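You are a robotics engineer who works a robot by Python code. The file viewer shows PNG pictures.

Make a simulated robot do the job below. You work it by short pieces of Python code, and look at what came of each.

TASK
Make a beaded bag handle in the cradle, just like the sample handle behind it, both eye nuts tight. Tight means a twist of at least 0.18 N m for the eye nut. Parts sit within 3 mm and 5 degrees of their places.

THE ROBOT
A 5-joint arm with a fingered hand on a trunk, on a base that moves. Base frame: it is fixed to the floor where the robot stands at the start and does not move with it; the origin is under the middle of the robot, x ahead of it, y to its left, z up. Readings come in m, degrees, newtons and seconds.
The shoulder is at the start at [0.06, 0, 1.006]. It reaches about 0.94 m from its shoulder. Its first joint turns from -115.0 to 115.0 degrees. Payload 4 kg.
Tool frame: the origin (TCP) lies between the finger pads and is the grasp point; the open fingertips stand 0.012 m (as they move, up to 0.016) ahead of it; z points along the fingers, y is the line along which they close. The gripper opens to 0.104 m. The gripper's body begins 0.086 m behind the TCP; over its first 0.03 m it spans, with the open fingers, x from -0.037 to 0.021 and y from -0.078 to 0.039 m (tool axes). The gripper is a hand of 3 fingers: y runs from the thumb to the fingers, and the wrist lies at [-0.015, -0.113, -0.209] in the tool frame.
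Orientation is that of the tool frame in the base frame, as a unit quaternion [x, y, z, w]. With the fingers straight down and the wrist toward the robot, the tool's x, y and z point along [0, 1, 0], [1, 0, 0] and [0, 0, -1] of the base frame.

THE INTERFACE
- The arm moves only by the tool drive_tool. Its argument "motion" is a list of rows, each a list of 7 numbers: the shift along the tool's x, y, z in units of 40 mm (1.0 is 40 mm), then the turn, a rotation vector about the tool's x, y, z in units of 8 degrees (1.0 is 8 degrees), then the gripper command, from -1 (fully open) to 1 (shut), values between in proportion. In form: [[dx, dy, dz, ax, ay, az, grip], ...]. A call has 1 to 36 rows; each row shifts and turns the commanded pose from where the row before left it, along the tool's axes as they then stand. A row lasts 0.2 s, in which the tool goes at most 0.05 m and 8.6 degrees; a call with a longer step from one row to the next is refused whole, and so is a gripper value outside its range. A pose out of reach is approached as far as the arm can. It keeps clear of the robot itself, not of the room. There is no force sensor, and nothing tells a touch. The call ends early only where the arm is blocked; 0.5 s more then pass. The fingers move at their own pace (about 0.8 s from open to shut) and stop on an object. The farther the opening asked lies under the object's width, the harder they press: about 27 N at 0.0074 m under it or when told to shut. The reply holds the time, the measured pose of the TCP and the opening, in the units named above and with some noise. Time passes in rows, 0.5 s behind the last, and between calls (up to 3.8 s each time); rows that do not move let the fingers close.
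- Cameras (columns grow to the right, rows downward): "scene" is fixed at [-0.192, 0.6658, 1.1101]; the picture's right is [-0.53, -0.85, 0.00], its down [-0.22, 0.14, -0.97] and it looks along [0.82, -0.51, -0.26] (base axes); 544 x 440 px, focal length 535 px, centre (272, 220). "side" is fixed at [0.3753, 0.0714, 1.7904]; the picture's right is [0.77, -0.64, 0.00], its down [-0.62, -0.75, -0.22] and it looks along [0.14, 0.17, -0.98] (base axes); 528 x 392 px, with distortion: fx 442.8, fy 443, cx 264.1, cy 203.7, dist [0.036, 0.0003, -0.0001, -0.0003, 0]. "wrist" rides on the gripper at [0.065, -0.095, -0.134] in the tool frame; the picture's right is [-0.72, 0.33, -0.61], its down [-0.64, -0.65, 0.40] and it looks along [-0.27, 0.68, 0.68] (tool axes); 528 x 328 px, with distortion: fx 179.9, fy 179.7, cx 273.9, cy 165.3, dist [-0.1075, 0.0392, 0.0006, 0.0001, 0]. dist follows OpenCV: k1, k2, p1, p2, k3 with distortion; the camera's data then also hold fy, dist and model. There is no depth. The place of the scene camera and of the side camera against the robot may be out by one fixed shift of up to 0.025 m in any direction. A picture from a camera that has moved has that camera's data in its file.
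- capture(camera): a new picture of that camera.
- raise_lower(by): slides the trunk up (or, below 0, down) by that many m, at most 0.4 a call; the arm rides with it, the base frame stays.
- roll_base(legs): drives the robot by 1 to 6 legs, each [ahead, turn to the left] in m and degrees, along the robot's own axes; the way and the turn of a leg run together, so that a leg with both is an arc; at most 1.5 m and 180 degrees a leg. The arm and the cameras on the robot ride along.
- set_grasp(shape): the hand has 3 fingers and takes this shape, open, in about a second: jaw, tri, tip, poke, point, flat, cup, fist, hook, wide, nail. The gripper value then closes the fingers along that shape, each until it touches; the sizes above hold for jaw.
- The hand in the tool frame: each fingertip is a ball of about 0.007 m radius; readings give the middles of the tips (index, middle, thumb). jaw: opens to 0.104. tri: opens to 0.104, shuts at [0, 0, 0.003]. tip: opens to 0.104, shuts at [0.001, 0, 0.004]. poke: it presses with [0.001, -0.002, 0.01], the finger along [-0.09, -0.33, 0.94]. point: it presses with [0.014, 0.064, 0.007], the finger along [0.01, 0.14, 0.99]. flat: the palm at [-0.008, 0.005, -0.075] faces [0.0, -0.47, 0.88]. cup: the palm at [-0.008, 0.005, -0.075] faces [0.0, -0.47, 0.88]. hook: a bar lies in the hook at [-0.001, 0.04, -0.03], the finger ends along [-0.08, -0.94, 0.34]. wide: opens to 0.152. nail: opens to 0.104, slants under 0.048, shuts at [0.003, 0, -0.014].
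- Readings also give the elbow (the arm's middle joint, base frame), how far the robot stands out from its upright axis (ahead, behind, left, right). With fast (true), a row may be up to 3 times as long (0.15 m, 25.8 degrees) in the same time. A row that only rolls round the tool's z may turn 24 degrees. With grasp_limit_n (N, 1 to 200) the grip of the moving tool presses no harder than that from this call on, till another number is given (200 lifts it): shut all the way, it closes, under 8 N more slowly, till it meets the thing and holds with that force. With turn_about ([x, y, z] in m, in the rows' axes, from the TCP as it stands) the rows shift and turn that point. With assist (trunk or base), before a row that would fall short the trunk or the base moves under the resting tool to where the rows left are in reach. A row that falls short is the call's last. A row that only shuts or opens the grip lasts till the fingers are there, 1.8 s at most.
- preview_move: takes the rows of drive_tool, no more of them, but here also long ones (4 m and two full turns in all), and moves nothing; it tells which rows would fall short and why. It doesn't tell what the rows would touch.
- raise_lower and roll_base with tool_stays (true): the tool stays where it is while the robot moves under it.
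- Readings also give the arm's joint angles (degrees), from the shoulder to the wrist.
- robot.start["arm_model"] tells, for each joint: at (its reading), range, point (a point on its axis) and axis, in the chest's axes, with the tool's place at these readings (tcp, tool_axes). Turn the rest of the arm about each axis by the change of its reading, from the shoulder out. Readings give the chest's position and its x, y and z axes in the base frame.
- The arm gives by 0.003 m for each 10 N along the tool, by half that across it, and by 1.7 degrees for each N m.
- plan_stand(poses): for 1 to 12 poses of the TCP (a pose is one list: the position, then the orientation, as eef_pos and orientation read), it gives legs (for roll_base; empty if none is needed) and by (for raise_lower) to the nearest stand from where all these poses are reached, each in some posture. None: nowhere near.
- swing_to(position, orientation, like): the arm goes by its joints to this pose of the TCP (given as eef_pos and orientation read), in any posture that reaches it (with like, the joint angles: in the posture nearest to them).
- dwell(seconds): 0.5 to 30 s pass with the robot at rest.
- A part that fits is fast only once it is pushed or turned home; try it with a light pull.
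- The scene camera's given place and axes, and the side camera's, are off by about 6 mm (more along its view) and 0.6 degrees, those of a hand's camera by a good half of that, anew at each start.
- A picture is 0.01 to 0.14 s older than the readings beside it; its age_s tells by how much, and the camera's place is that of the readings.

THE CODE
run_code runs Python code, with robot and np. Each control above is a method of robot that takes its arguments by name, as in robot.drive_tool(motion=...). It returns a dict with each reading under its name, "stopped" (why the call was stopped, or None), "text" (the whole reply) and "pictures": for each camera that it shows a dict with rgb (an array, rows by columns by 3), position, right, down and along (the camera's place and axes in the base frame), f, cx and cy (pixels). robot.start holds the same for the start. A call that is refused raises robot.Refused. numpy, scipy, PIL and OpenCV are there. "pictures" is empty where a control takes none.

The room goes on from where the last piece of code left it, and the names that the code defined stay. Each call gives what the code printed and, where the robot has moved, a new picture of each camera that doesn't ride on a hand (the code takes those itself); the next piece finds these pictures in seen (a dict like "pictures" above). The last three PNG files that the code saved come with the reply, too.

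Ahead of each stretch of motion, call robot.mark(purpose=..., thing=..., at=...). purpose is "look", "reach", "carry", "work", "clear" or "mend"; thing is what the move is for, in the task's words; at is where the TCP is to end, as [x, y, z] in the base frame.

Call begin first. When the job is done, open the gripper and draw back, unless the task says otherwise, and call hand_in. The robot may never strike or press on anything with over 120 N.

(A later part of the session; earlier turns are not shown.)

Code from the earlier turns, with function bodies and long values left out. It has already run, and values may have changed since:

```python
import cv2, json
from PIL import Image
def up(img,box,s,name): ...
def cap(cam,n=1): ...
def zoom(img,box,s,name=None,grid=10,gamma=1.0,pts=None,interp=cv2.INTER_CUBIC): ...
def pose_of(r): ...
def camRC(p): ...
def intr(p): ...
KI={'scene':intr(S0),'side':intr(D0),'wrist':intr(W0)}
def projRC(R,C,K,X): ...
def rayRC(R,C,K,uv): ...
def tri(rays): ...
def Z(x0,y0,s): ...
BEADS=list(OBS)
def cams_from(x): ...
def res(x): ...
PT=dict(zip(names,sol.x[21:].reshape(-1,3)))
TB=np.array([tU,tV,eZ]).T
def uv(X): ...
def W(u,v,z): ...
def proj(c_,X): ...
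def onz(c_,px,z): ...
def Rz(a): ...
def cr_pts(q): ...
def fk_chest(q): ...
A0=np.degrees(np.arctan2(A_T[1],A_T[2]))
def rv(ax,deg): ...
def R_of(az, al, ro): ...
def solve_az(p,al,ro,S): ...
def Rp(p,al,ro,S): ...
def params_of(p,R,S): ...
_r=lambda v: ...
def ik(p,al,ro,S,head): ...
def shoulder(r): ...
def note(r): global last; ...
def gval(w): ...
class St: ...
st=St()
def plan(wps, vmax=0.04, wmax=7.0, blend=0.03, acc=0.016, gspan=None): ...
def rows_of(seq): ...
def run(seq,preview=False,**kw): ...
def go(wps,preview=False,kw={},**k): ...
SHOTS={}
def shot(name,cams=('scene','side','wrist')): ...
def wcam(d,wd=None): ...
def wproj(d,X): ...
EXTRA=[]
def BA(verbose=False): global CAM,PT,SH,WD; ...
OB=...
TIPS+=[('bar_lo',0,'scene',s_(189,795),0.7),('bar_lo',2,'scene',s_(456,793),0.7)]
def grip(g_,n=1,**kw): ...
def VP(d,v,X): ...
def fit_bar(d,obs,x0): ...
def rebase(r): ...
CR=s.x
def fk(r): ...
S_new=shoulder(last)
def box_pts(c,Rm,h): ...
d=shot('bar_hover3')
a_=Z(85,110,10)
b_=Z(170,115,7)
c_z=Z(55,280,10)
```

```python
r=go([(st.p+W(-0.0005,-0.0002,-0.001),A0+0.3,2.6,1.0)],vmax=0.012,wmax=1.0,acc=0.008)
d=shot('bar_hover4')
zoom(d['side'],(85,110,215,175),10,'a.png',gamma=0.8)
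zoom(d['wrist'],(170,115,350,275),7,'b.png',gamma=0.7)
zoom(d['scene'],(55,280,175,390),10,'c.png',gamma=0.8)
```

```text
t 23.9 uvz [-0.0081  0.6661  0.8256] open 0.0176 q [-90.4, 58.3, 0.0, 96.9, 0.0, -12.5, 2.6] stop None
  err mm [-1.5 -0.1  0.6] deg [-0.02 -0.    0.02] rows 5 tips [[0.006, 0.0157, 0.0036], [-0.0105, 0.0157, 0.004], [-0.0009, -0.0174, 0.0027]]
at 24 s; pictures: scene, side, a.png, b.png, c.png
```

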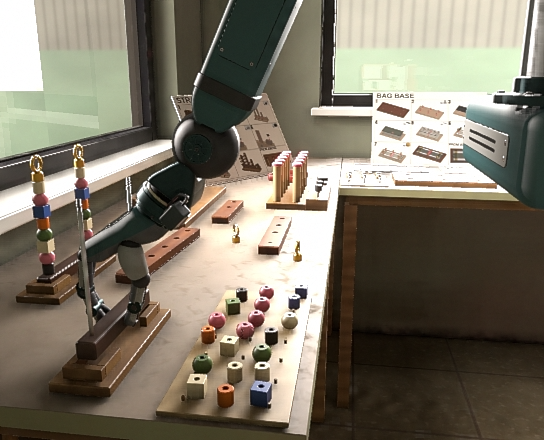

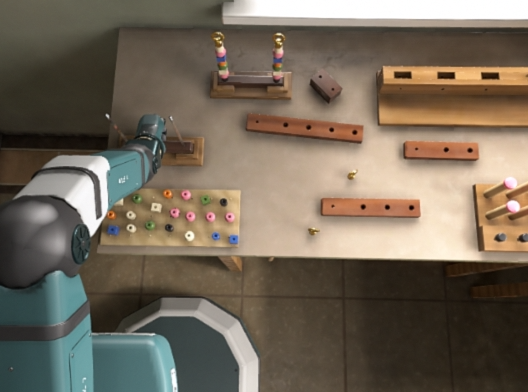

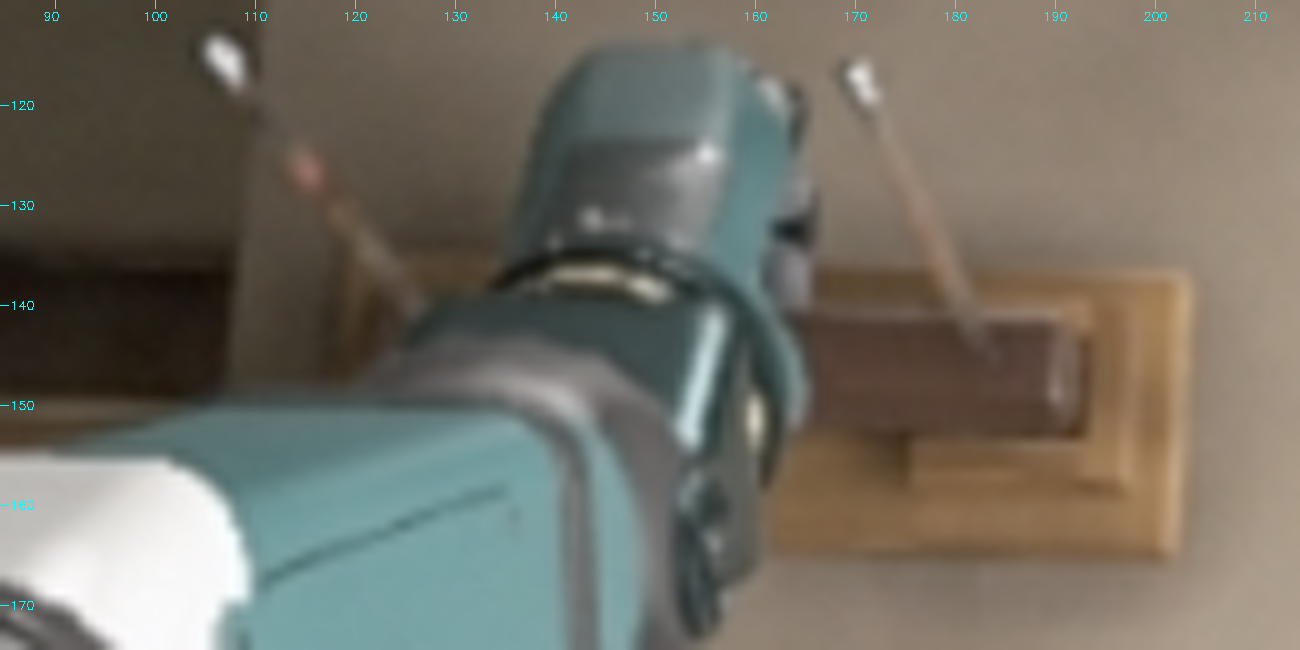

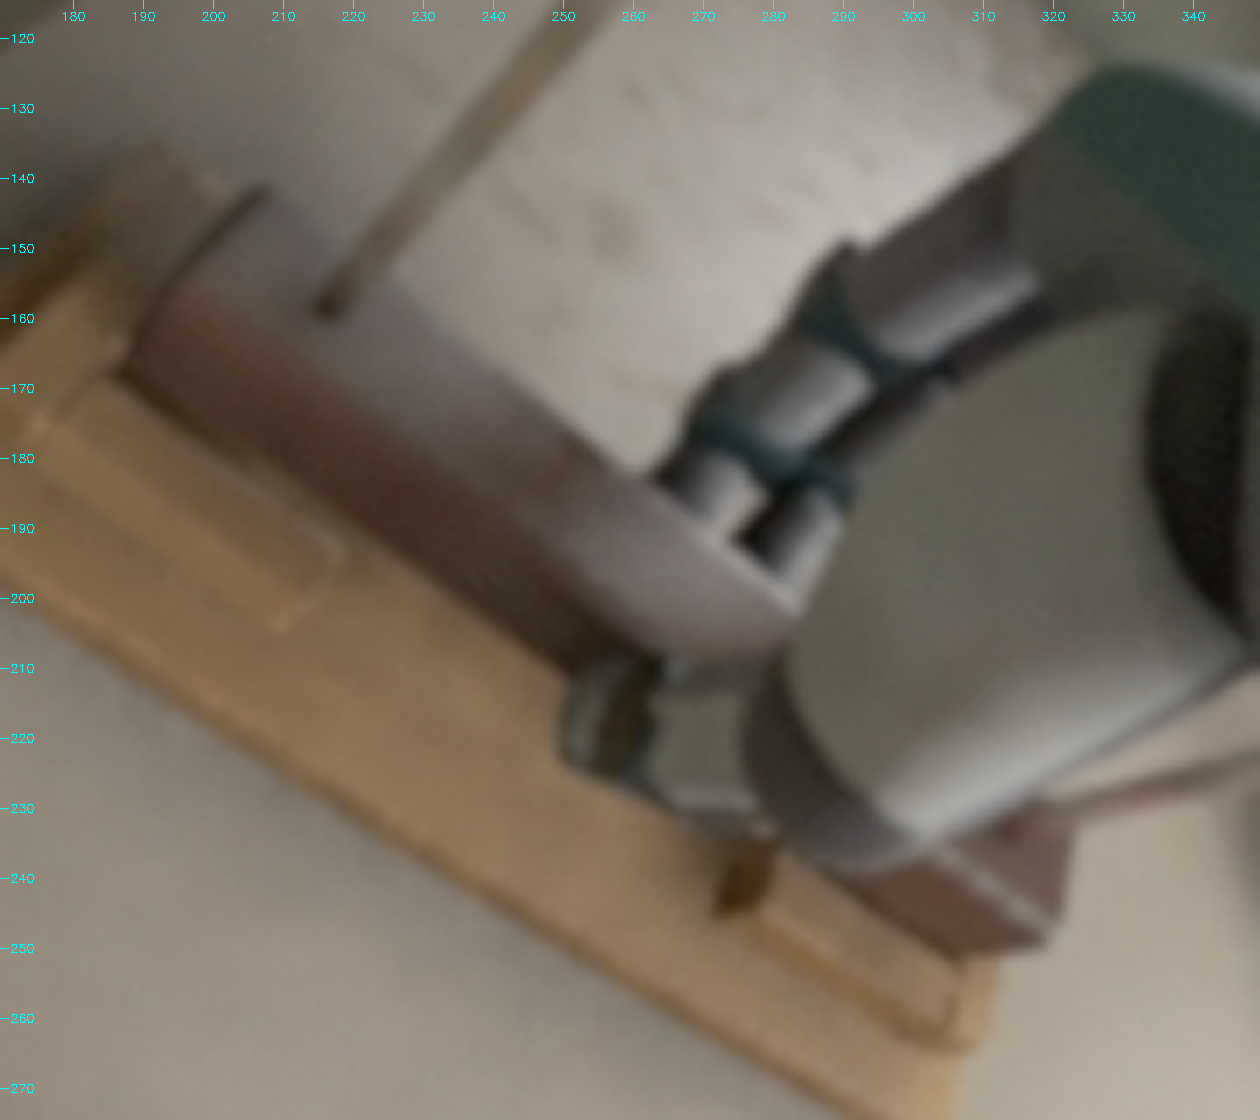

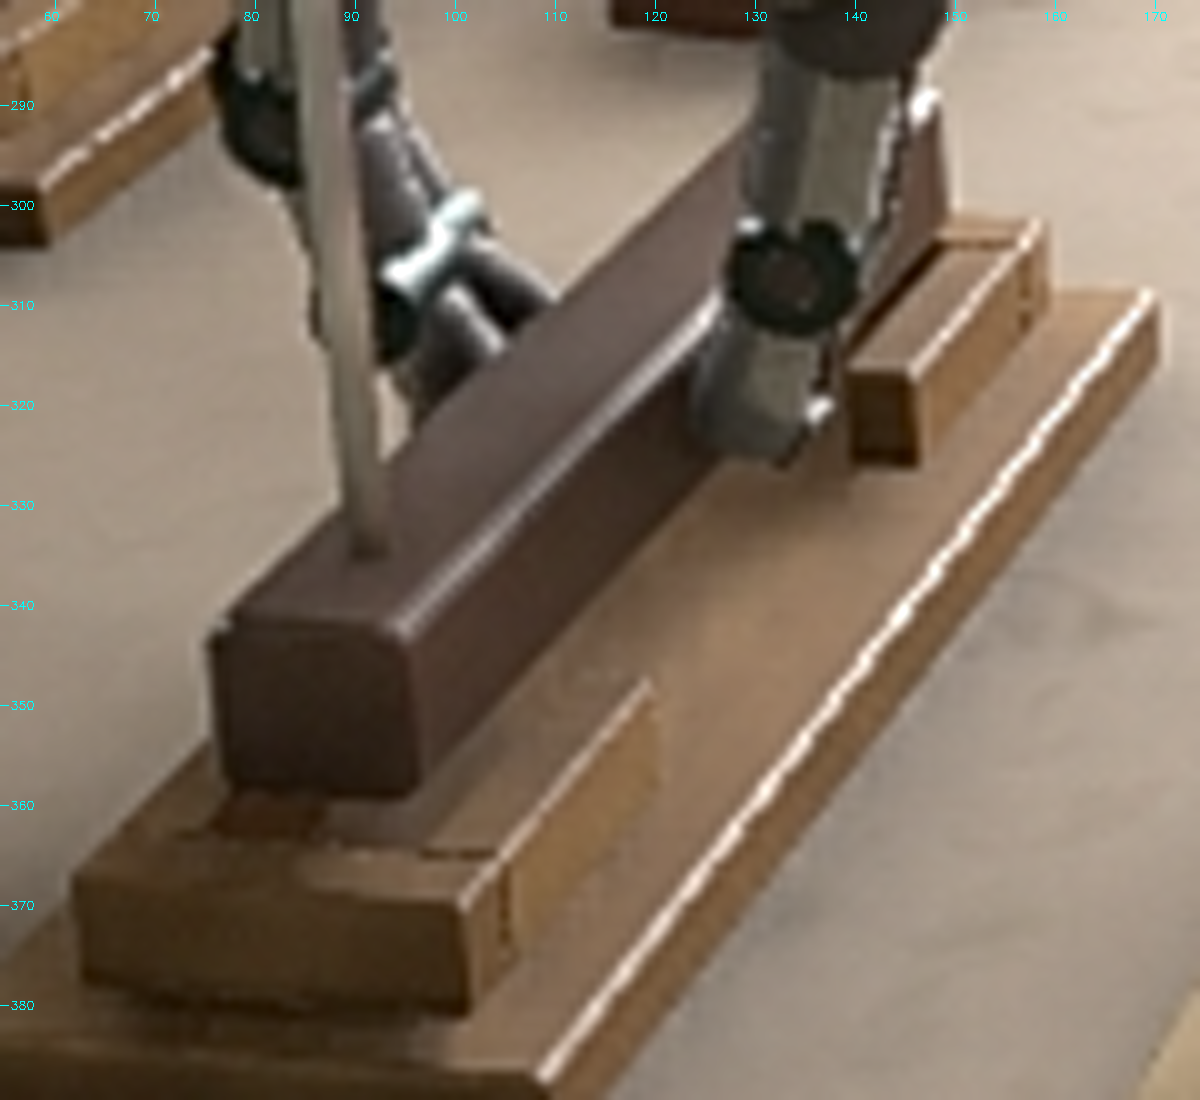

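```python
xb=fit_bar(d,[('side','b2',a_(988,354),.6),('side','t1',a_(216,45),.6),('side','t2',a_(856,70),.6),('wrist','b1',b_(326,308),1.2),('wrist','b2',b_(1008,829),1.2),
 ('scene','b1',c_z(370,551),.6),('scene','lfb',c_z(218,793),.5),('scene','lnb',c_z(424,803),.5),('scene','lft',c_z(206,624),.5),('scene','lnt',c_z(413,631),.5),('scene','rnt',c_z(939,88),.5),('scene','rnb',c_z(951,228),.6)],np.r_[0.0,0.665,0.836,0,0,0])
print(uv(pose_of(last)[0]),uv(st.p),CR[:3])
```

```text
[-0.0083  0.6651  0.8289] [-0.68  0.37 -0.35] [ 0.5  0.3 -0.4  0.4 -0.3 -0.5 -0.8  2.  -1.4  0.8  0.7  0.6  2.1 -0.3
 -1.2  0.5  0.6 -1.4 -2.6 -0.2 -0.4 -0.4 -0.6  0.3]
[-0.00809122  0.66607176  0.8256    ] [-0.00657273  0.66613843  0.825     ] [-0.00879455  0.6660247   0.00191865]
at 24 s; pictures: none, as the robot has not moved
```

```python
r=go([(st.p+W(-0.0003,0.0007,-0.002),A0+0.5,2.3,1.0,0.002),(st.p+W(-0.0003,0.0007,-0.0178),A0+0.5,2.2,1.0)],vmax=0.005,wmax=1.0,acc=0.004)
d=shot('bar_in')
zoom(d['side'],(85,110,215,175),10,'a.png',gamma=0.8)
zoom(d['scene'],(55,280,175,390),10,'c.png',gamma=0.8)
```

```text
t 25.3 uvz [-0.0067  0.6667  0.8083] open 0.0175 q [-90.4, 60.9, 0.0, 95.4, 0.0, -13.9, 2.1] stop None
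  err mm [ 0.2 -0.1  1.1] deg [0.08 0.1  0.01] rows 5 tips [[0.006, 0.0157, 0.0036], [-0.0112, 0.0162, 0.0028], [-0.0009, -0.0174, 0.0027]]
at 25 s; pictures: scene, side, a.png, c.png
```

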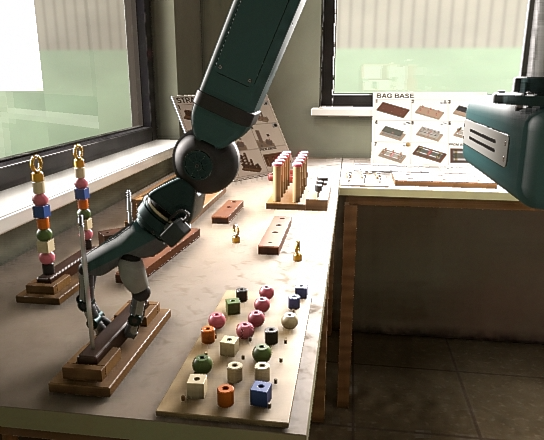

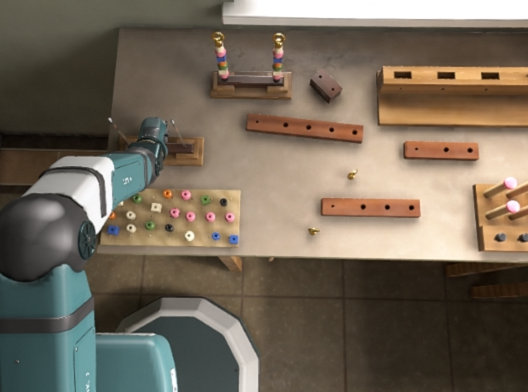

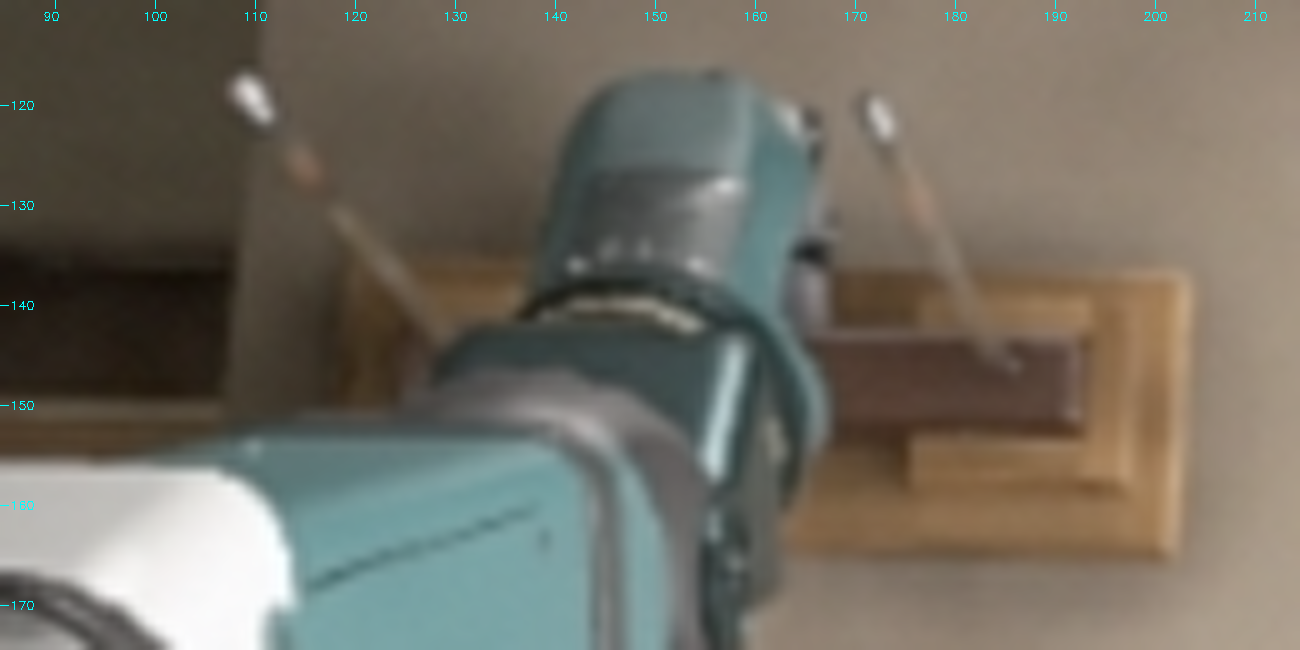

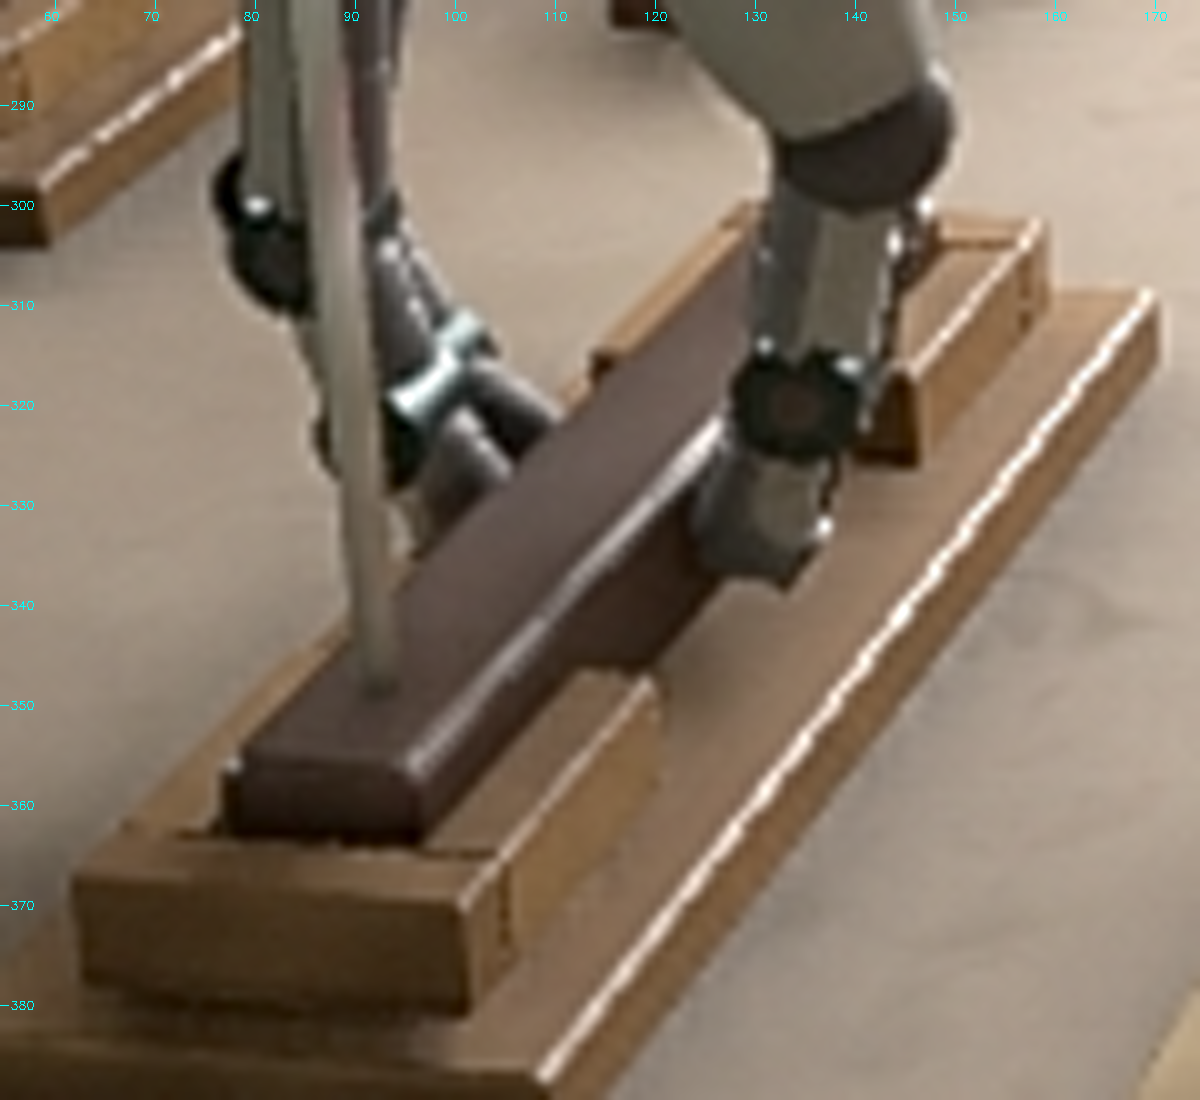

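```python
KIND={n:('cube' if 'cube' in n else 'barrel' if n[:-1] in('orange','cbar','black') or n=='bbar' else 'round') for n in BEADS}
ZT=float(np.mean([PT[n][2] for n in BEADS])); print('bead top z',ZT)
CY={'ccube1':1,'ccube2':-5,'bcube1':-10,'bcube2':2,'gcube':20}
def sdf(n,X):
    q=uv(X)-uv(PT[n])+[0,0,0.009]; k=KIND[n]
    if k=='round': return np.linalg.norm(q,axis=-1)-0.011
    if k=='barrel': d=np.stack([np.hypot(q[...,0],q[...,1])-0.0084,np.abs(q[...,2])-0.009],-1)
    else: d=np.abs(q@rv([0,0,1],CY[n]))-0.009
    return np.linalg.norm(np.maximum(d,0),axis=-1)+np.minimum(d.max(-1),0)
def finger_pts(w):
    h=w/2+0.0075; P_=[]
    for tip,j1,j2 in [((0.006,h,0.004),(0.001,0.010,-0.013),(0.003,0.018,-0.038)),((-0.011,h,0.004),(-0.002,0.013,-0.012),(-0.005,0.024,-0.038)),((0,-h,0.003),(0,-0.0085,-0.02),(0,-0.02,-0.05))]:
        tip=np.array(tip)
        for s in np.linspace(0,1,6): P_.append(tip+s*np.array(j1))
        for s in np.linspace(0.2,1,4): P_.append(tip+np.array(j1)+s*(np.array(j2)-j1))
    return np.array(P_)
BW={'round':0.022,'barrel':0.017,'cube':0.018}
BOFF={'round':np.array([-0.0025,0.001,0.0035]),'barrel':np.array([-0.0025,0.0012,0.0035]),'cube':np.array([-0.002,0,0.0035])}
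def grasp_pose(n,al,ro,dz=0.0):
    c=PT[n]-[0,0,0.009-dz]; p=c.copy()
    for i in range(3): R=Rp(p,al,ro,st.S); p=c-R@BOFF[KIND[n]]
    return p,R
def clear(n,al,ro,left,extra=0.007,dz=0.0):
    p,R=grasp_pose(n,al,ro,dz); X=p+finger_pts(BW[KIND[n]]+extra)@R.T
    X=np.concatenate([X+[0,0,z] for z in(0,0.005,0.01)])
    ds=[(sdf(m,X).min()-0.0078,m) for m in left if m!=n]
    return min(ds)
left=list(BEADS)
order=['black2','pinkA','ccube2','green1','orange2','bcube2','pinkD','cbar1','black1','pinkC','ccube1','green2','orange1','bcube1','pinkB','cbar2']
for n in order:
    print(n,[(ro,round(clear(n,A0,ro,left,dz=0 if KIND[n]=='round' else 0.002)[0]*1000,1)) for ro in(-30,-20,-10,0,10,20,30)],clear(n,A0,0,left)[1]); left.remove(n)
```

```text
bead top z 0.8027120067396998
black2 [(-30, np.float64(1.1)), (-20, np.float64(3.4)), (-10, np.float64(6.1)), (0, np.float64(7.6)), (10, np.float64(6.5)), (20, np.float64(6.3)), (30, np.float64(6.9))] pinkC
pinkA [(-30, np.float64(9.1)), (-20, np.float64(9.8)), (-10, np.float64(8.7)), (0, np.float64(6.7)), (10, np.float64(5.6)), (20, np.float64(5.4)), (30, np.float64(6.1))] cracked
ccube2 [(-30, np.float64(3.8)), (-20, np.float64(7.2)), (-10, np.float64(4.0)), (0, np.float64(-1.3)), (10, np.float64(-6.1)), (20, np.float64(-8.1)), (30, np.float64(-7.6))] orange2
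green1 [(-30, np.float64(8.3)), (-20, np.float64(5.4)), (-10, np.float64(2.7)), (0, np.float64(0.6)), (10, np.float64(-0.7)), (20, np.float64(-1.3)), (30, np.float64(-0.7))] cbar1
orange2 [(-30, np.float64(7.7)), (-20, np.float64(8.5)), (-10, np.float64(10.2)), (0, np.float64(12.3)), (10, np.float64(14.8)), (20, np.float64(17.4)), (30, np.float64(20.1))] cracked
bcube2 [(-30, np.float64(4.7)), (-20, np.float64(4.5)), (-10, np.float64(6.6)), (0, np.float64(10.3)), (10, np.float64(14.2)), (20, np.float64(17.5)), (30, np.float64(14.8))] pinkD
pinkD [(-30, np.float64(15.1)), (-20, np.float64(12.9)), (-10, np.float64(11.1)), (0, np.float64(10.1)), (10, np.float64(9.8)), (20, np.float64(10.3)), (30, np.float64(11.5))] bbar
cbar1 [(-30, np.float64(-5.7)), (-20, np.float64(-7.2)), (-10, np.float64(-8.5)), (0, np.float64(-8.3)), (10, np.float64(-6.8)), (20, np.float64(-4.8)), (30, np.float64(-2.4))] cbar2
black1 [(-30, np.float64(-1.9)), (-20, np.float64(-4.5)), (-10, np.float64(-6.1)), (0, np.float64(-5.9)), (10, np.float64(-3.7)), (20, np.float64(-3.1)), (30, np.float64(-4.3))] cracked
pinkC [(-30, np.float64(-6.8)), (-20, np.float64(-7.4)), (-10, np.float64(-5.8)), (0, np.float64(-4.2)), (10, np.float64(-1.0)), (20, np.float64(3.8)), (30, np.float64(7.5))] gcube
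ccube1 [(-30, np.float64(9.7)), (-20, np.float64(7.0)), (-10, np.float64(4.3)), (0, np.float64(1.9)), (10, np.float64(-0.2)), (20, np.float64(-1.5)), (30, np.float64(-1.9))] orange1
green2 [(-30, np.float64(15.3)), (-20, np.float64(19.2)), (-10, np.float64(22.5)), (0, np.float64(25.8)), (10, np.float64(21.8)), (20, np.float64(15.1)), (30, np.float64(8.3))] cbar2
orange1 [(-30, np.float64(-2.5)), (-20, np.float64(-4.2)), (-10, np.float64(-5.5)), (0, np.float64(-6.2)), (10, np.float64(-6.0)), (20, np.float64(-3.8)), (30, np.float64(-1.2))] bcube1
bcube1 [(-30, np.float64(19.6)), (-20, np.float64(22.7)), (-10, np.float64(25.6)), (0, np.float64(23.4)), (10, np.float64(20.1)), (20, np.float64(17.0)), (30, np.float64(13.7))] cbar2
pinkB [(-30, np.float64(2.4)), (-20, np.float64(1.6)), (-10, np.float64(2.0)), (0, np.float64(2.2)), (10, np.float64(-2.5)), (20, np.float64(-5.1)), (30, np.float64(-0.2))] gcube
cbar2 [(-30, np.float64(81.9)), (-20, np.float64(78.7)), (-10, np.float64(75.6)), (0, np.float64(71.9)), (10, np.float64(65.5)), (20, np.float64(57.3)), (30, np.float64(48.0))] cracked
at 25 s; pictures: none, as the robot has not moved
```

```python
robot.mark(purpose='clear',thing='core bar with the two rods',at=W(0.03,0.56,0.865).tolist())
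r=grip(gval(0.04))
r=go([(st.p+W(0,0,0.052),A0,0,gval(0.045),0.02),(W(-0.005,0.565,0.865),A0,0,gval(0.06),0.025),(W(0.06,0.55,0.865),A0,0,gval(0.07))],vmax=0.035,acc=0.012)
robot.mark(purpose='reach',thing='black barrel bead',at=(PT['black2']-[0,0,0.004]).tolist())
r=note(robot.set_grasp(shape='tip')); st.g=-1.0; print(r['fingertips'])
d=shot('tip0')
zoom(d['wrist'],(130,60,400,290),4,'a.png',gamma=0.8,pts=[wproj(d,PT[n])[0] for n in BEADS],grid=20)
zoom(d['scene'],(50,170,290,400),5,'b.png',gamma=0.8,grid=20)
zoom(d['side'],(95,105,245,250),7,'c.png',gamma=0.8)
```

```text
t 26.4 uvz [-0.0067  0.667   0.808 ] open 0.038 q [-90.4, 60.9, 0.0, 95.3, 0.0, -13.8, 2.1] stop None
  err mm [0.2 0.2 0.8] tips [[0.0058, 0.0265, 0.0036], [-0.0105, 0.0268, 0.0039], [-0.0001, -0.0282, 0.0031]]
t 28.7 uvz [0.0599 0.5486 0.8654] open 0.0727 q [-82.9, 43.9, 0.0, 123.1, 0.0, -24.0, -0.1] stop None
  err mm [-0.1 -1.4  0.4] deg [-0.11 -0.03 -0.08] rows 9 tips [[0.006, 0.0424, 0.0048], [-0.0104, 0.0422, 0.0033], [-0.0003, -0.0421, 0.0042]]
t 29.6 uvz [0.06   0.5491 0.8655] open 0.0933 q [-82.9, 43.9, 0.0, 123.1, 0.0, -24.0, -0.1] stop None
[[-0.0003, 0.0581, 0.0018], [-0.0085, -0.0033, -0.0458], [0.0, -0.0586, 0.002]]
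at 32 s; pictures: scene, side, a.png, b.png, c.png
```

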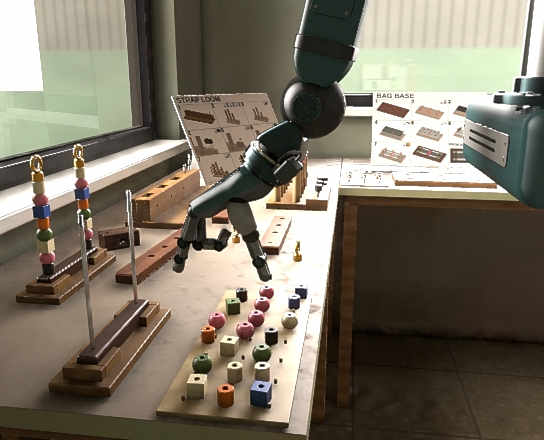

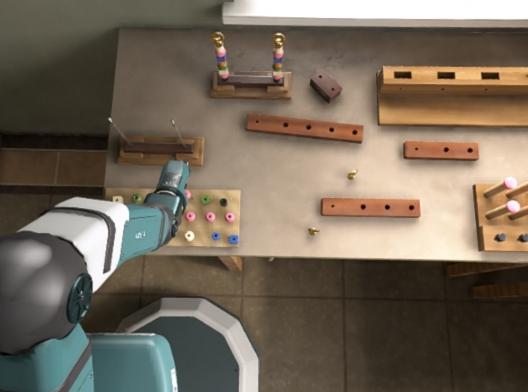

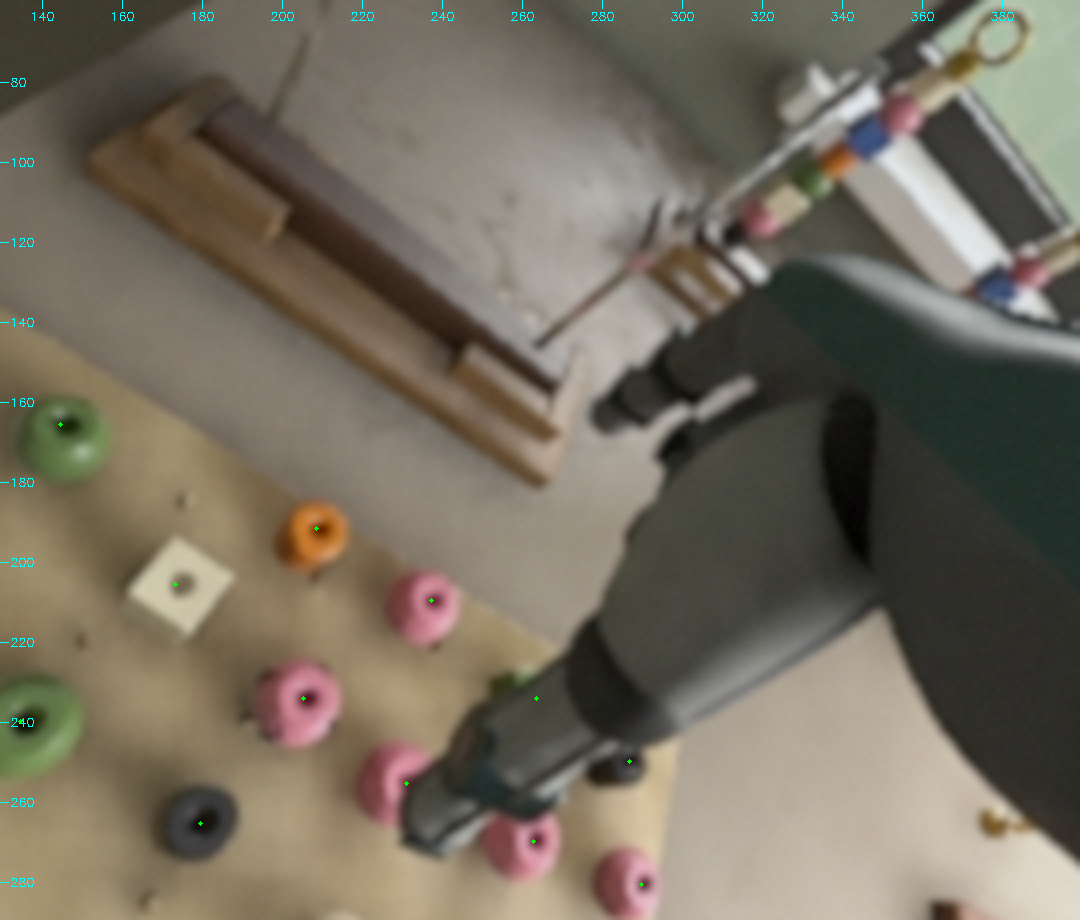

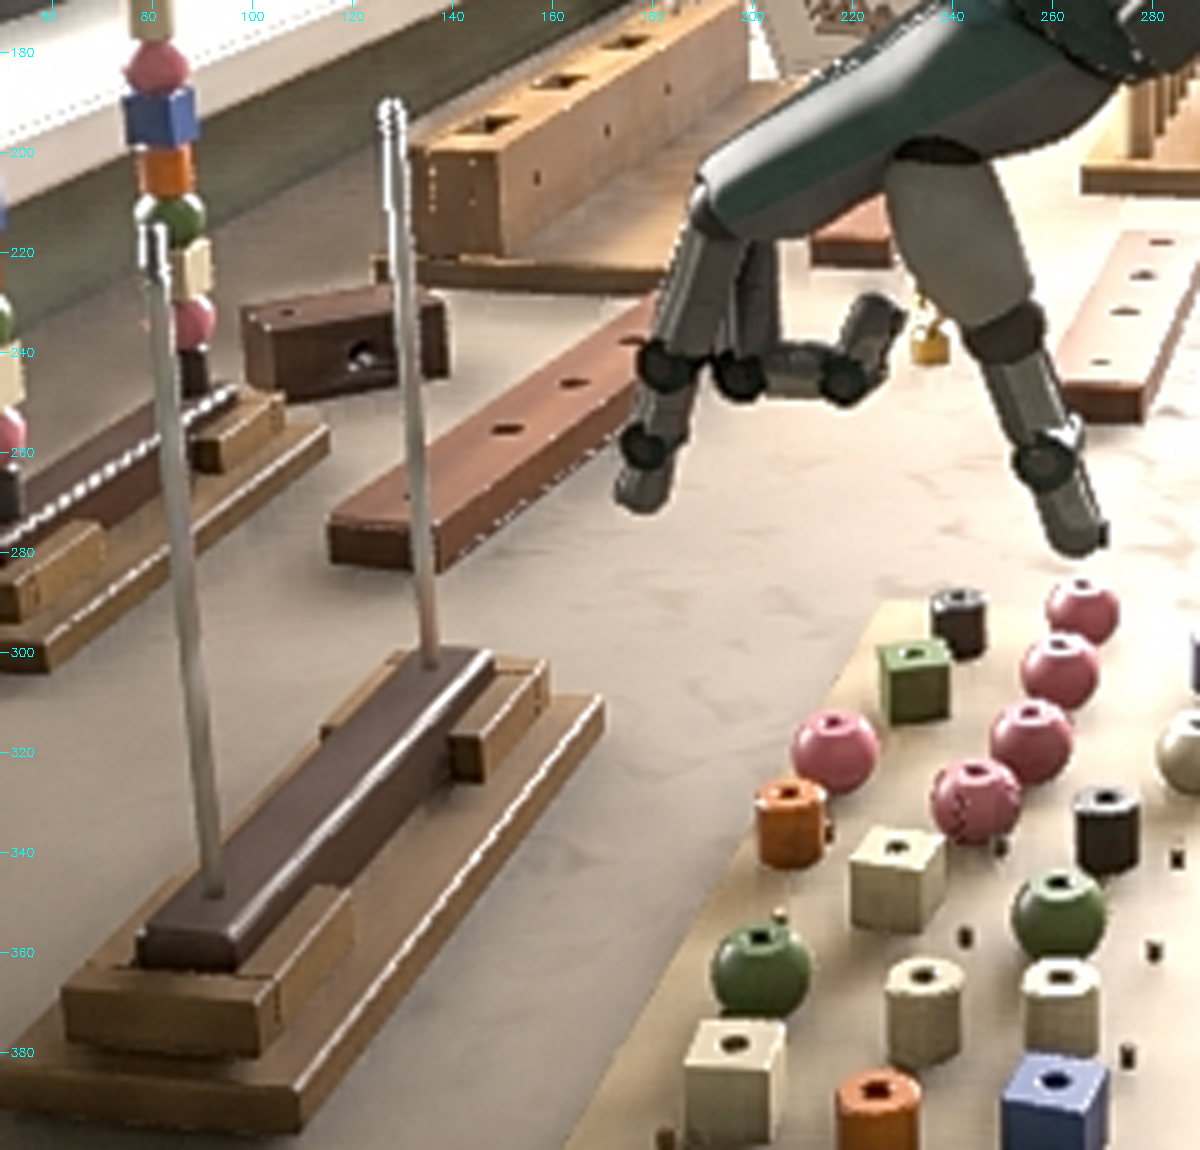

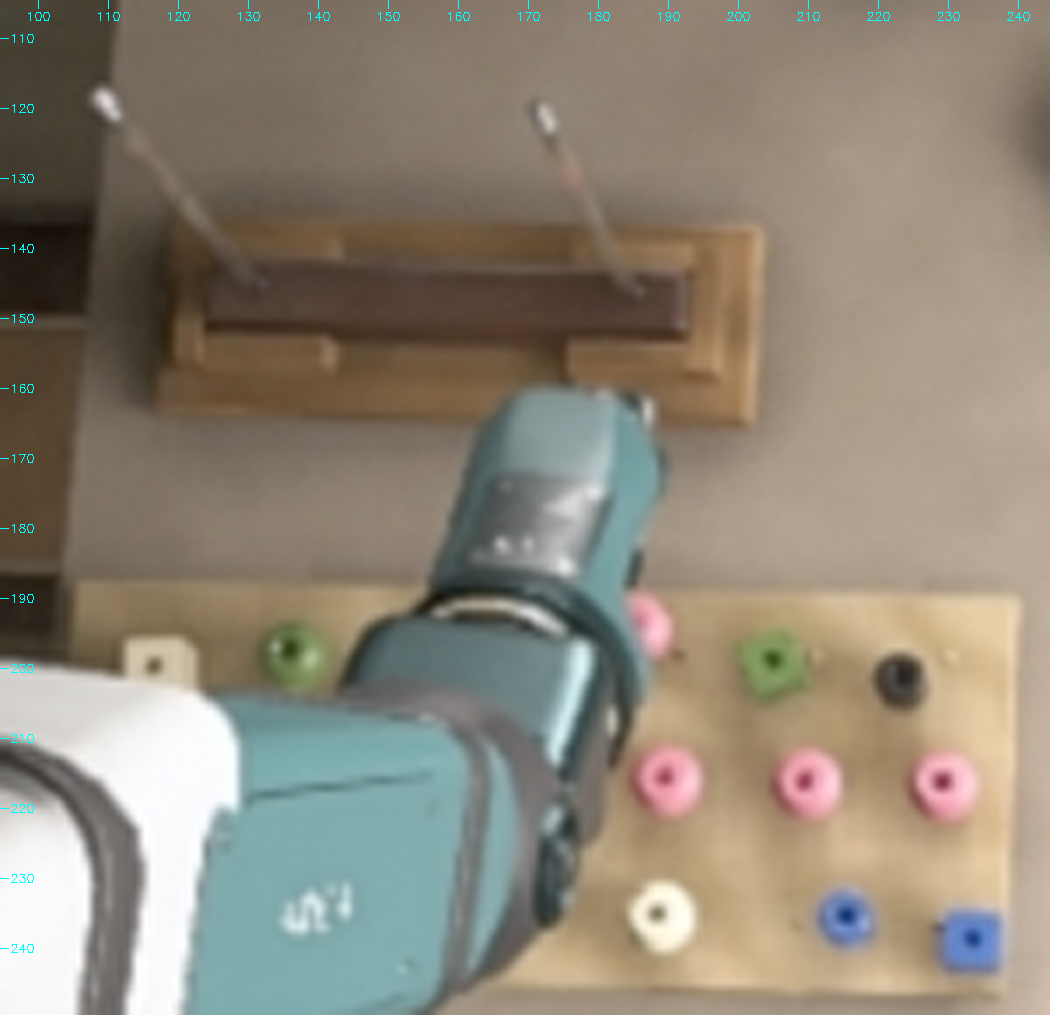

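```python
from scipy import ndimage as ndi
def lum(im): return im.astype(np.float32)@np.array([.3,.5,.2],np.float32)
def hole(im,px,rad=3,sig=1.3):
    x0,y0=int(round(px[0]))-12,int(round(px[1]))-12
    g_=np.log(im[y0:y0+25,x0:x0+25].astype(np.float32).max(2)+25)
    g_=cv2.resize(g_,None,fx=8,fy=8,interpolation=cv2.INTER_CUBIC)
    L_=ndi.gaussian_laplace(g_,sig*8)
    yy,xx=np.mgrid[:200,:200]; X=x0+(xx+.5)/8-.5;Y=y0+(yy+.5)/8-.5
    L_[(X-px[0])**2+(Y-px[1])**2>rad**2]=-1e9
    i=np.unravel_index(L_.argmax(),L_.shape); return np.array([X[i],Y[i]])
for n in ('green1','ccube2','orange2','pinkA','cracked','black1','green2','pinkC','pinkD'):
    q=wproj(d,PT[n])[0]; h_=hole(d['wrist'],q,sig=1.6); print(n,np.round(h_-q,1)); OB.append((n,'tip0',h_,0.4))
a_=Z(130,60,4);b_=Z(50,170,5);c_z=Z(95,105,7)
OB+=[('Lb','scene',np.array(b_(214,893)),.5),('Rb','scene',np.array(b_(430,665)),.5),('Lt','scene',np.array(b_(152,226)),.5),('Rt','scene',np.array(b_(390,101)),.5),
 ('Lb','side',np.array(c_z(258,284)),.6),('Rb','side',np.array(c_z(634,291)),.6),('Lt','side',np.array(c_z(99,93)),.6),('Rt','side',np.array(c_z(540,104)),.6),
 ('Lb','tip0',np.array(a_(273,119)),.7),('Rb','tip0',np.array(a_(539,345)),.6)]
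TIPS+=[('tip0',0,'scene',b_(642,486),1.0),('tip0',2,'scene',b_(1074,524),1.0)]
PT.update(Lb=W(-.071,.666,.812),Lt=W(-.071,.666,.967),Rb=W(.053,.666,.812),Rt=W(.053,.666,.967))
EXTRA.append(lambda P_:np.r_[(P_('Lb')-P_('Lt'))[:2],(P_('Rb')-P_('Rt'))[:2],(P_('Lb')-P_('Rb'))[2],(P_('Lt')-P_('Rt'))[2],np.linalg.norm(P_('Lb')-P_('Rb'))-np.linalg.norm(P_('rod1base')-P_('rod2base'))]/0.0002)
BA(True)
for n in ('Lb','Lt','Rb','Rt','black2','ccube1'): print(n,np.round(uv(PT[n]),4),np.round(BA.sd[n],4))
im1=zoom(d['scene'],(68,205,94,235),16,pts=proj('scene',PT['Lt']),grid=5); im2=zoom(d['scene'],(115,180,141,210),16,pts=proj('scene',PT['Rt']),grid=5)
Image.fromarray(np.hstack([im1,im2])).save('a.png')
```

```text
green1 [2.1 0.3]
ccube2 [1.6 0.1]
orange2 [1.3 0.5]
pinkA [0.9 0.2]
cracked [1.3 0.1]
black1 [-0.   0.2]
green2 [1.1 0.6]
pinkC [ 0.8 -0. ]
pinkD [ 0.7 -0.1]
cost 37.6 [ 0.0126  0.0054 -0.0007 -0.0003 -0.0003  0.     -0.0065  0.0089 -0.0004
  0.0005 -0.0009  0.0019  0.0023  0.001   0.0004  0.0011 -0.0011  0.0005
  0.0013  0.0049  0.0009]
bar_hi {'h1': [0.0, -0.1], 'h2': [-0.4, -0.3], 'h3': [-0.0, -0.1], 'h4': [0.0, -0.0], 'rod2base': [0.1, 0.2], 'rod1base': [0.1, -0.1], 'rod1tip': [0.6, -0.4]}
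bar_lo {'rod1base': [-0.2, 0.1], 'h2': [1.2, 0.6], 'h3': [0.5, 0.8]}
bar_base {'ccube1': [-0.1, -0.2], 'orange1': [-0.0, -0.0], 'bcube1': [-0.1, 0.1], 'green1': [0.1, -0.0], 'ccube2': [0.1, 0.0], 'cround': [0.0, -0.1], 'pinkD': [-0.1, 0.1], 'bbar': [0.0, 0.1], 'bcube2': [0.0, -0.2]}
tip0 {'green1': [-0.4, -0.1], 'ccube2': [-0.2, 0.1], 'orange2': [-0.1, -0.2], 'pinkA': [0.0, -0.0], 'cracked': [-0.1, 0.1], 'black1': [0.4, -0.1], 'green2': [0.1, -0.2], 'pinkC': [-0.0, 0.1], 'pinkD': [-0.0, 0.2], 'Lb': [-1.6, 3.2], 'Rb': [0.4, -0.1]}
('start', 1, 'side') [-0.3  0.5]
('start', 2, 'side') [-1.5  0.1]
('start', 0, 'side') [0.3 0.2]
('start', 0, 'scene') [-1.9  0.5]
('start', 2, 'scene') [-1.2  0.2]
('bar_hi', 0, 'scene') [ 0.2 -0.4]
('bar_hi', 2, 'scene') [-0.6 -0.5]
('bar_hi', 0, 'side') [-0.1 -0.5]
('bar_hi', 2, 'side') [ 1.  -0.8]
('bar_lo', 0, 'scene') [0.3 0.2]
('bar_lo', 2, 'scene') [-0.1  0.3]
('tip0', 0, 'scene') [ 1.6 -0.2]
('tip0', 2, 'scene') [0.2 0.9]
Lb [-0.069   0.6669  0.8133] [0.0011 0.0009 0.001 ]
Lt [-0.069   0.6668  0.9673] [0.0011 0.0009 0.0009]
Rb [0.0548 0.6664 0.8133] [0.0011 0.0009 0.001 ]
Rt [0.0548 0.6664 0.9673] [0.0011 0.0009 0.0009]
black2 [0.1475 0.5407 0.8025] [0.001  0.0008 0.0007]
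ccube1 [-0.0954  0.5394  0.8025] [0.0009 0.0009 0.0007]
at 32 s; pictures: a.png
```

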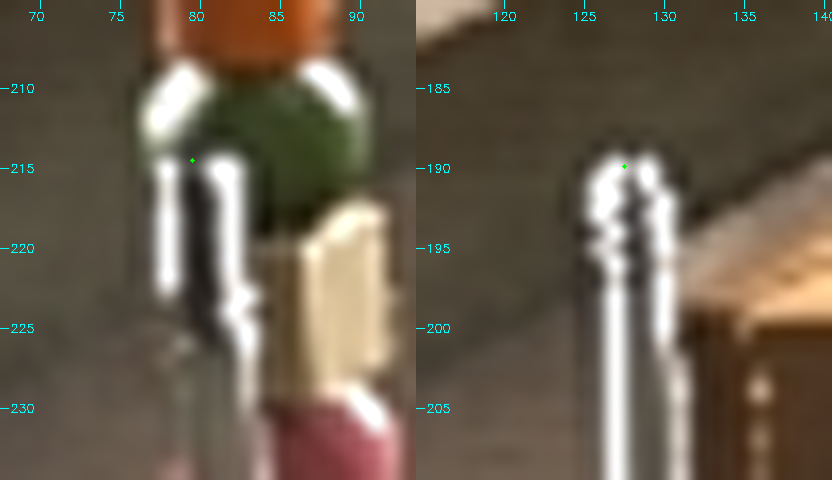

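```python
OB=[o for o in OB if not(o[0]=='Lb' and o[1]=='tip0')]; BA()
st.S=shoulder(last); print(uv(st.S))
def finger_pts(w):
    h=w/2+0.0075; P_=[]
    for tip,j1,j2 in [((0.0,h,0.0035),(0.002,0.010,-0.013),(0.005,0.018,-0.038)),((0,-h,0.003),(0,-0.0085,-0.02),(0,-0.02,-0.05))]:
        tip=np.array(tip)
        for s in np.linspace(0,1,6): P_.append(tip+s*np.array(j1))
        for s in np.linspace(0.2,1,4): P_.append(tip+np.array(j1)+s*(np.array(j2)-j1))
    return np.array(P_)
BOFF={k:np.array([0,0,0.0035]) for k in BW}
ROS=list(range(-45,46,5)); need=[n for n in BEADS if n not in('cracked','cround','gcube','bbar')]
DZ={'round':0.0005,'barrel':0.002,'cube':0.002}
CL={}
for n in need:
    for ro in ROS:
        p,R=grasp_pose(n,A0,ro,DZ[KIND[n]]); X=p+finger_pts(BW[KIND[n]]+0.006)@R.T
        X=np.concatenate([X+[0,0,z] for z in(0,0.005,0.01)])
        CL[n,ro]={m:sdf(m,X).min()-0.0078 for m in BEADS if m!=n}
def yaw_of(R): y=uv(R[:,1]); return np.degrees(np.arctan2(-y[0],y[1]))
for n in ('ccube1','ccube2','bcube1','bcube2'):
    print(n,[(ro,round(yaw_of(grasp_pose(n,A0,ro)[1]))) for ro in ROS[::2]])
seqs=['black','pink','ccube','green','orange','bcube','pink','cbar']
from functools import lru_cache
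@lru_cache(None)
def best(gone,i,j):
    if i==8 and j==8: return 0,()
    out=(1e9,())
    for k,(a,b) in ((i,(i+1,j)),(j,(i,j+1))):
        if k==8 or a<b: continue
        for n in need:
            if n in gone or not n.startswith(seqs[k]): continue
            opts=[]
            for ro in ROS:
                c_=min(v for m,v in CL[n,ro].items() if m not in gone)*1000
                opts.append((max(0,4-c_)**2+(ro/20)**2,ro,round(float(c_),1)))
            o=min(opts); nb=best(gone|{n},a,b)
            if o[0]+nb[0]<out[0]: out=(o[0]+nb[0],((n,'A' if a>i else 'B',o[1],o[2]),)+nb[1])
    return out
print(best(frozenset(),0,0))
# cube yaws from the wrist and scene views
def won(d,px,z):
    R,C=wcam(d); v=rayRC(R,C,KI['wrist'],px)[0]; return C+v*(z-C[2])/v[2]
def quad_yaw(Ps):
    Q=uv(np.array(Ps))[:,:2]; E=np.roll(Q,-1,0)-Q; an=np.arctan2(E[:,1],E[:,0])
    return np.round(np.degrees(np.angle(np.exp(4j*an).sum())/4),1),np.round(np.linalg.norm(E,axis=1),4)
a_=Z(130,60,4); print('ccube2',quad_yaw([won(d,a_(*q),ZT) for q in[(177,535),(235,577),(184,638),(127,591)]]))
a=Z(150,275,7)
for n,qs in dict(ccube1=[(281,692),(402,694),(378,760),(257,756)],bcube1=[(734,739),(855,748),(824,812),(701,803)],ccube2=[(521,422),(626,428),(592,482),(489,474)]).items(): print(n,quad_yaw([onz('scene',a(*q),ZT) for q in qs]))
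b_=Z(160,115,7); db=SHOTS['bar_base']
for n,qs in dict(ccube1=[(385,25),(460,85),(418,132),(338,72)],bcube1=[(155,203),(224,275),(160,335),(80,262)],bcube2=[(1186,1113),(1228,1155),(1220,1226),(1178,1190)]).items(): print(n,quad_yaw([won(db,b_(*q),ZT) for q in qs]))
```

```text
cost 28.5 [ 0.0127  0.0054 -0.0008 -0.0002 -0.0003 -0.     -0.0063  0.0089 -0.0008
  0.0006 -0.0009  0.0017  0.0021  0.0008  0.0003  0.0013 -0.0009  0.0002
  0.0022  0.0046  0.0017]
[0.01704711 0.05937282 1.194     ]
ccube1 [(-45, 50), (-35, 42), (-25, 33), (-15, 25), (-5, 16), (5, 7), (15, -2), (25, -10), (35, -18), (45, -26)]
ccube2 [(-45, 40), (-35, 31), (-25, 23), (-15, 14), (-5, 5), (5, -3), (15, -12), (25, -20), (35, -29), (45, -36)]
bcube1 [(-45, 53), (-35, 44), (-25, 36), (-15, 27), (-5, 18), (5, 9), (15, 1), (25, -8), (35, -16), (45, -24)]
bcube2 [(-45, 15), (-35, 7), (-25, -2), (-15, -10), (-5, -19), (5, -28), (15, -37), (25, -45), (35, -54), (45, -61)]
(np.float64(8.683061459678436), (('black2', 'A', 0, 7.5), ('pinkC', 'A', 5, 3.8), ('ccube1', 'A', 0, 3.8), ('green1', 'A', -5, 4.7), ('orange2', 'A', 0, 6.3), ('bcube1', 'A', -30, 4.0), ('pinkA', 'A', 0, 9.3), ('cbar2', 'A', -45, 3.8), ('black1', 'B', -20, 3.7), ('pinkB', 'B', 0, 3.9), ('ccube2', 'B', 0, 5.7), ('green2', 'B', 0, 26.0), ('orange1', 'B', 0, 28.1), ('bcube2', 'B', 0, 16.5), ('pinkD', 'B', 0, 12.5), ('cbar1', 'B', 0, 81.1)))
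ccube2 (np.float64(-8.5), array([0.0184, 0.0199, 0.0179, 0.0183]))
ccube1 (np.float64(5.2), array([0.0184, 0.018 , 0.0179, 0.0174]))
bcube1 (np.float64(-2.6), array([0.0181, 0.0171, 0.0179, 0.0172]))
ccube2 (np.float64(-1.8), array([0.0185, 0.0198, 0.0178, 0.0191]))
ccube1 (np.float64(4.5), array([0.0186, 0.0172, 0.0184, 0.0177]))
bcube1 (np.float64(-3.5), array([0.0161, 0.0158, 0.0164, 0.0169]))
bcube2 (np.float64(-2.7), array([0.0159, 0.0145, 0.015 , 0.0154]))
at 32 s; pictures: none, as the robot has not moved
```

```python
CY.update(ccube1=5,ccube2=-6,bcube1=-3,bcube2=-2)
ROC=dict(ccube1=(0,5,10),ccube2=(5,10),bcube1=(15,20),bcube2=(-25,-20))
ROD=dict(ccube1='L',bcube1='L',ccube2='R',bcube2='R')
@lru_cache(None)
def best(gone,i,j):
    if i==8 and j==8: return 0,()
    out=(1e9,())
    for rod,k,(a,b) in (('L',i,(i+1,j)),('R',j,(i,j+1))):
        if k==8: continue
        for n in need:
            if n in gone or not n.startswith(seqs[k]) or ROD.get(n,rod)!=rod: continue
            opts=[]
            for ro in ROC.get(n,ROS):
                c_=min(v for m,v in CL[n,ro].items() if m not in gone)*1000
                opts.append((max(0,4.5-c_)**2+(ro/25)**2,ro,round(float(c_),1)))
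            o=min(opts); nb=best(gone|{n},a,b)
            if o[0]+nb[0]<out[0]: out=(o[0]+nb[0],((n,rod,o[1],o[2]),)+nb[1])
    return out
ORDER=best(frozenset(),0,0); print(ORDER[0]); print(*ORDER[1],sep='\n')
```

```text
9.91617433842086
('black1', 'L', -25, 4.9)
('pinkA', 'L', 0, 9.3)
('black2', 'R', 0, 7.5)
('pinkB', 'R', 5, 4.5)
('ccube2', 'R', 5, 5.1)
('green1', 'R', -5, 4.7)
('orange1', 'R', -45, 3.7)
('ccube1', 'L', 0, 13.7)
('green2', 'L', 0, 26.0)
('orange2', 'L', 0, 11.7)
('bcube1', 'L', 15, 21.3)
('pinkC', 'L', 10, 6.5)
('cbar2', 'L', -45, 3.8)
('bcube2', 'R', -20, 8.3)
('pinkD', 'R', 0, 12.5)
('cbar1', 'R', 0, 81.1)
at 32 s; pictures: none, as the robot has not moved
```

```python
def comp(ims,name='a.png'):
    H=max(i.shape[0] for i in ims)
    Image.fromarray(np.hstack([np.pad(i,((0,H-i.shape[0]),(0,4),(0,0))) for i in ims])).save(name)
def around(img,c,hw,hh,s,**k):
    x,y=int(round(c[0])),int(round(c[1])); x0=max(0,min(x-hw,img.shape[1]-2*hw)); y0=max(0,min(y-hh,img.shape[0]-2*hh))
    return zoom(img,(x0,y0,x0+2*hw,y0+2*hh),s,**k)
NAME={'black':'black barrel bead','pink':'pink round bead','ccube':'cream cube bead','green':'green round bead','orange':'orange barrel bead','bcube':'blue cube bead','cbar':'cream barrel bead'}
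def nm(n): return NAME[n[:-1]]
n='black2'; ro=0
p,R=grasp_pose(n,A0,ro,DZ[KIND[n]]); g_=gval(BW[KIND[n]]+0.008)
robot.mark(purpose='reach',thing=nm(n),at=p.tolist())
r=go([(p+[0,0,0.045],A0,ro,g_,0.02),(p,A0,ro,g_)],vmax=0.025,acc=0.008)
d=shot('pre_'+n)
q=wproj(d,PT[n])[0]
p1,R1=pose_of(last); ft=[p1+R1@np.array(t) for t in last['fingertips']]
comp([around(d['wrist'],q,35,35,8,pts=[q,*wproj(d,ft)],gamma=0.7),around(d['scene'],proj('scene',PT[n])[0],30,30,9,pts=proj('scene',[PT[n],*ft]),gamma=0.7)])
```

```text
t 34.7 uvz [0.1482 0.5404 0.7998] open 0.0266 q [-72.8, 55.4, 0.0, 117.0, 0.0, -29.2, -0.2] stop None
  err mm [ 0.7 -0.2  0.7] deg [-0.09 -0.14  0.05] rows 8 tips [[0.0009, 0.016, 0.0028], [-0.0088, -0.0037, -0.0468], [-0.0002, -0.0209, 0.0029]]
at 35 s; pictures: scene, side, a.png
```

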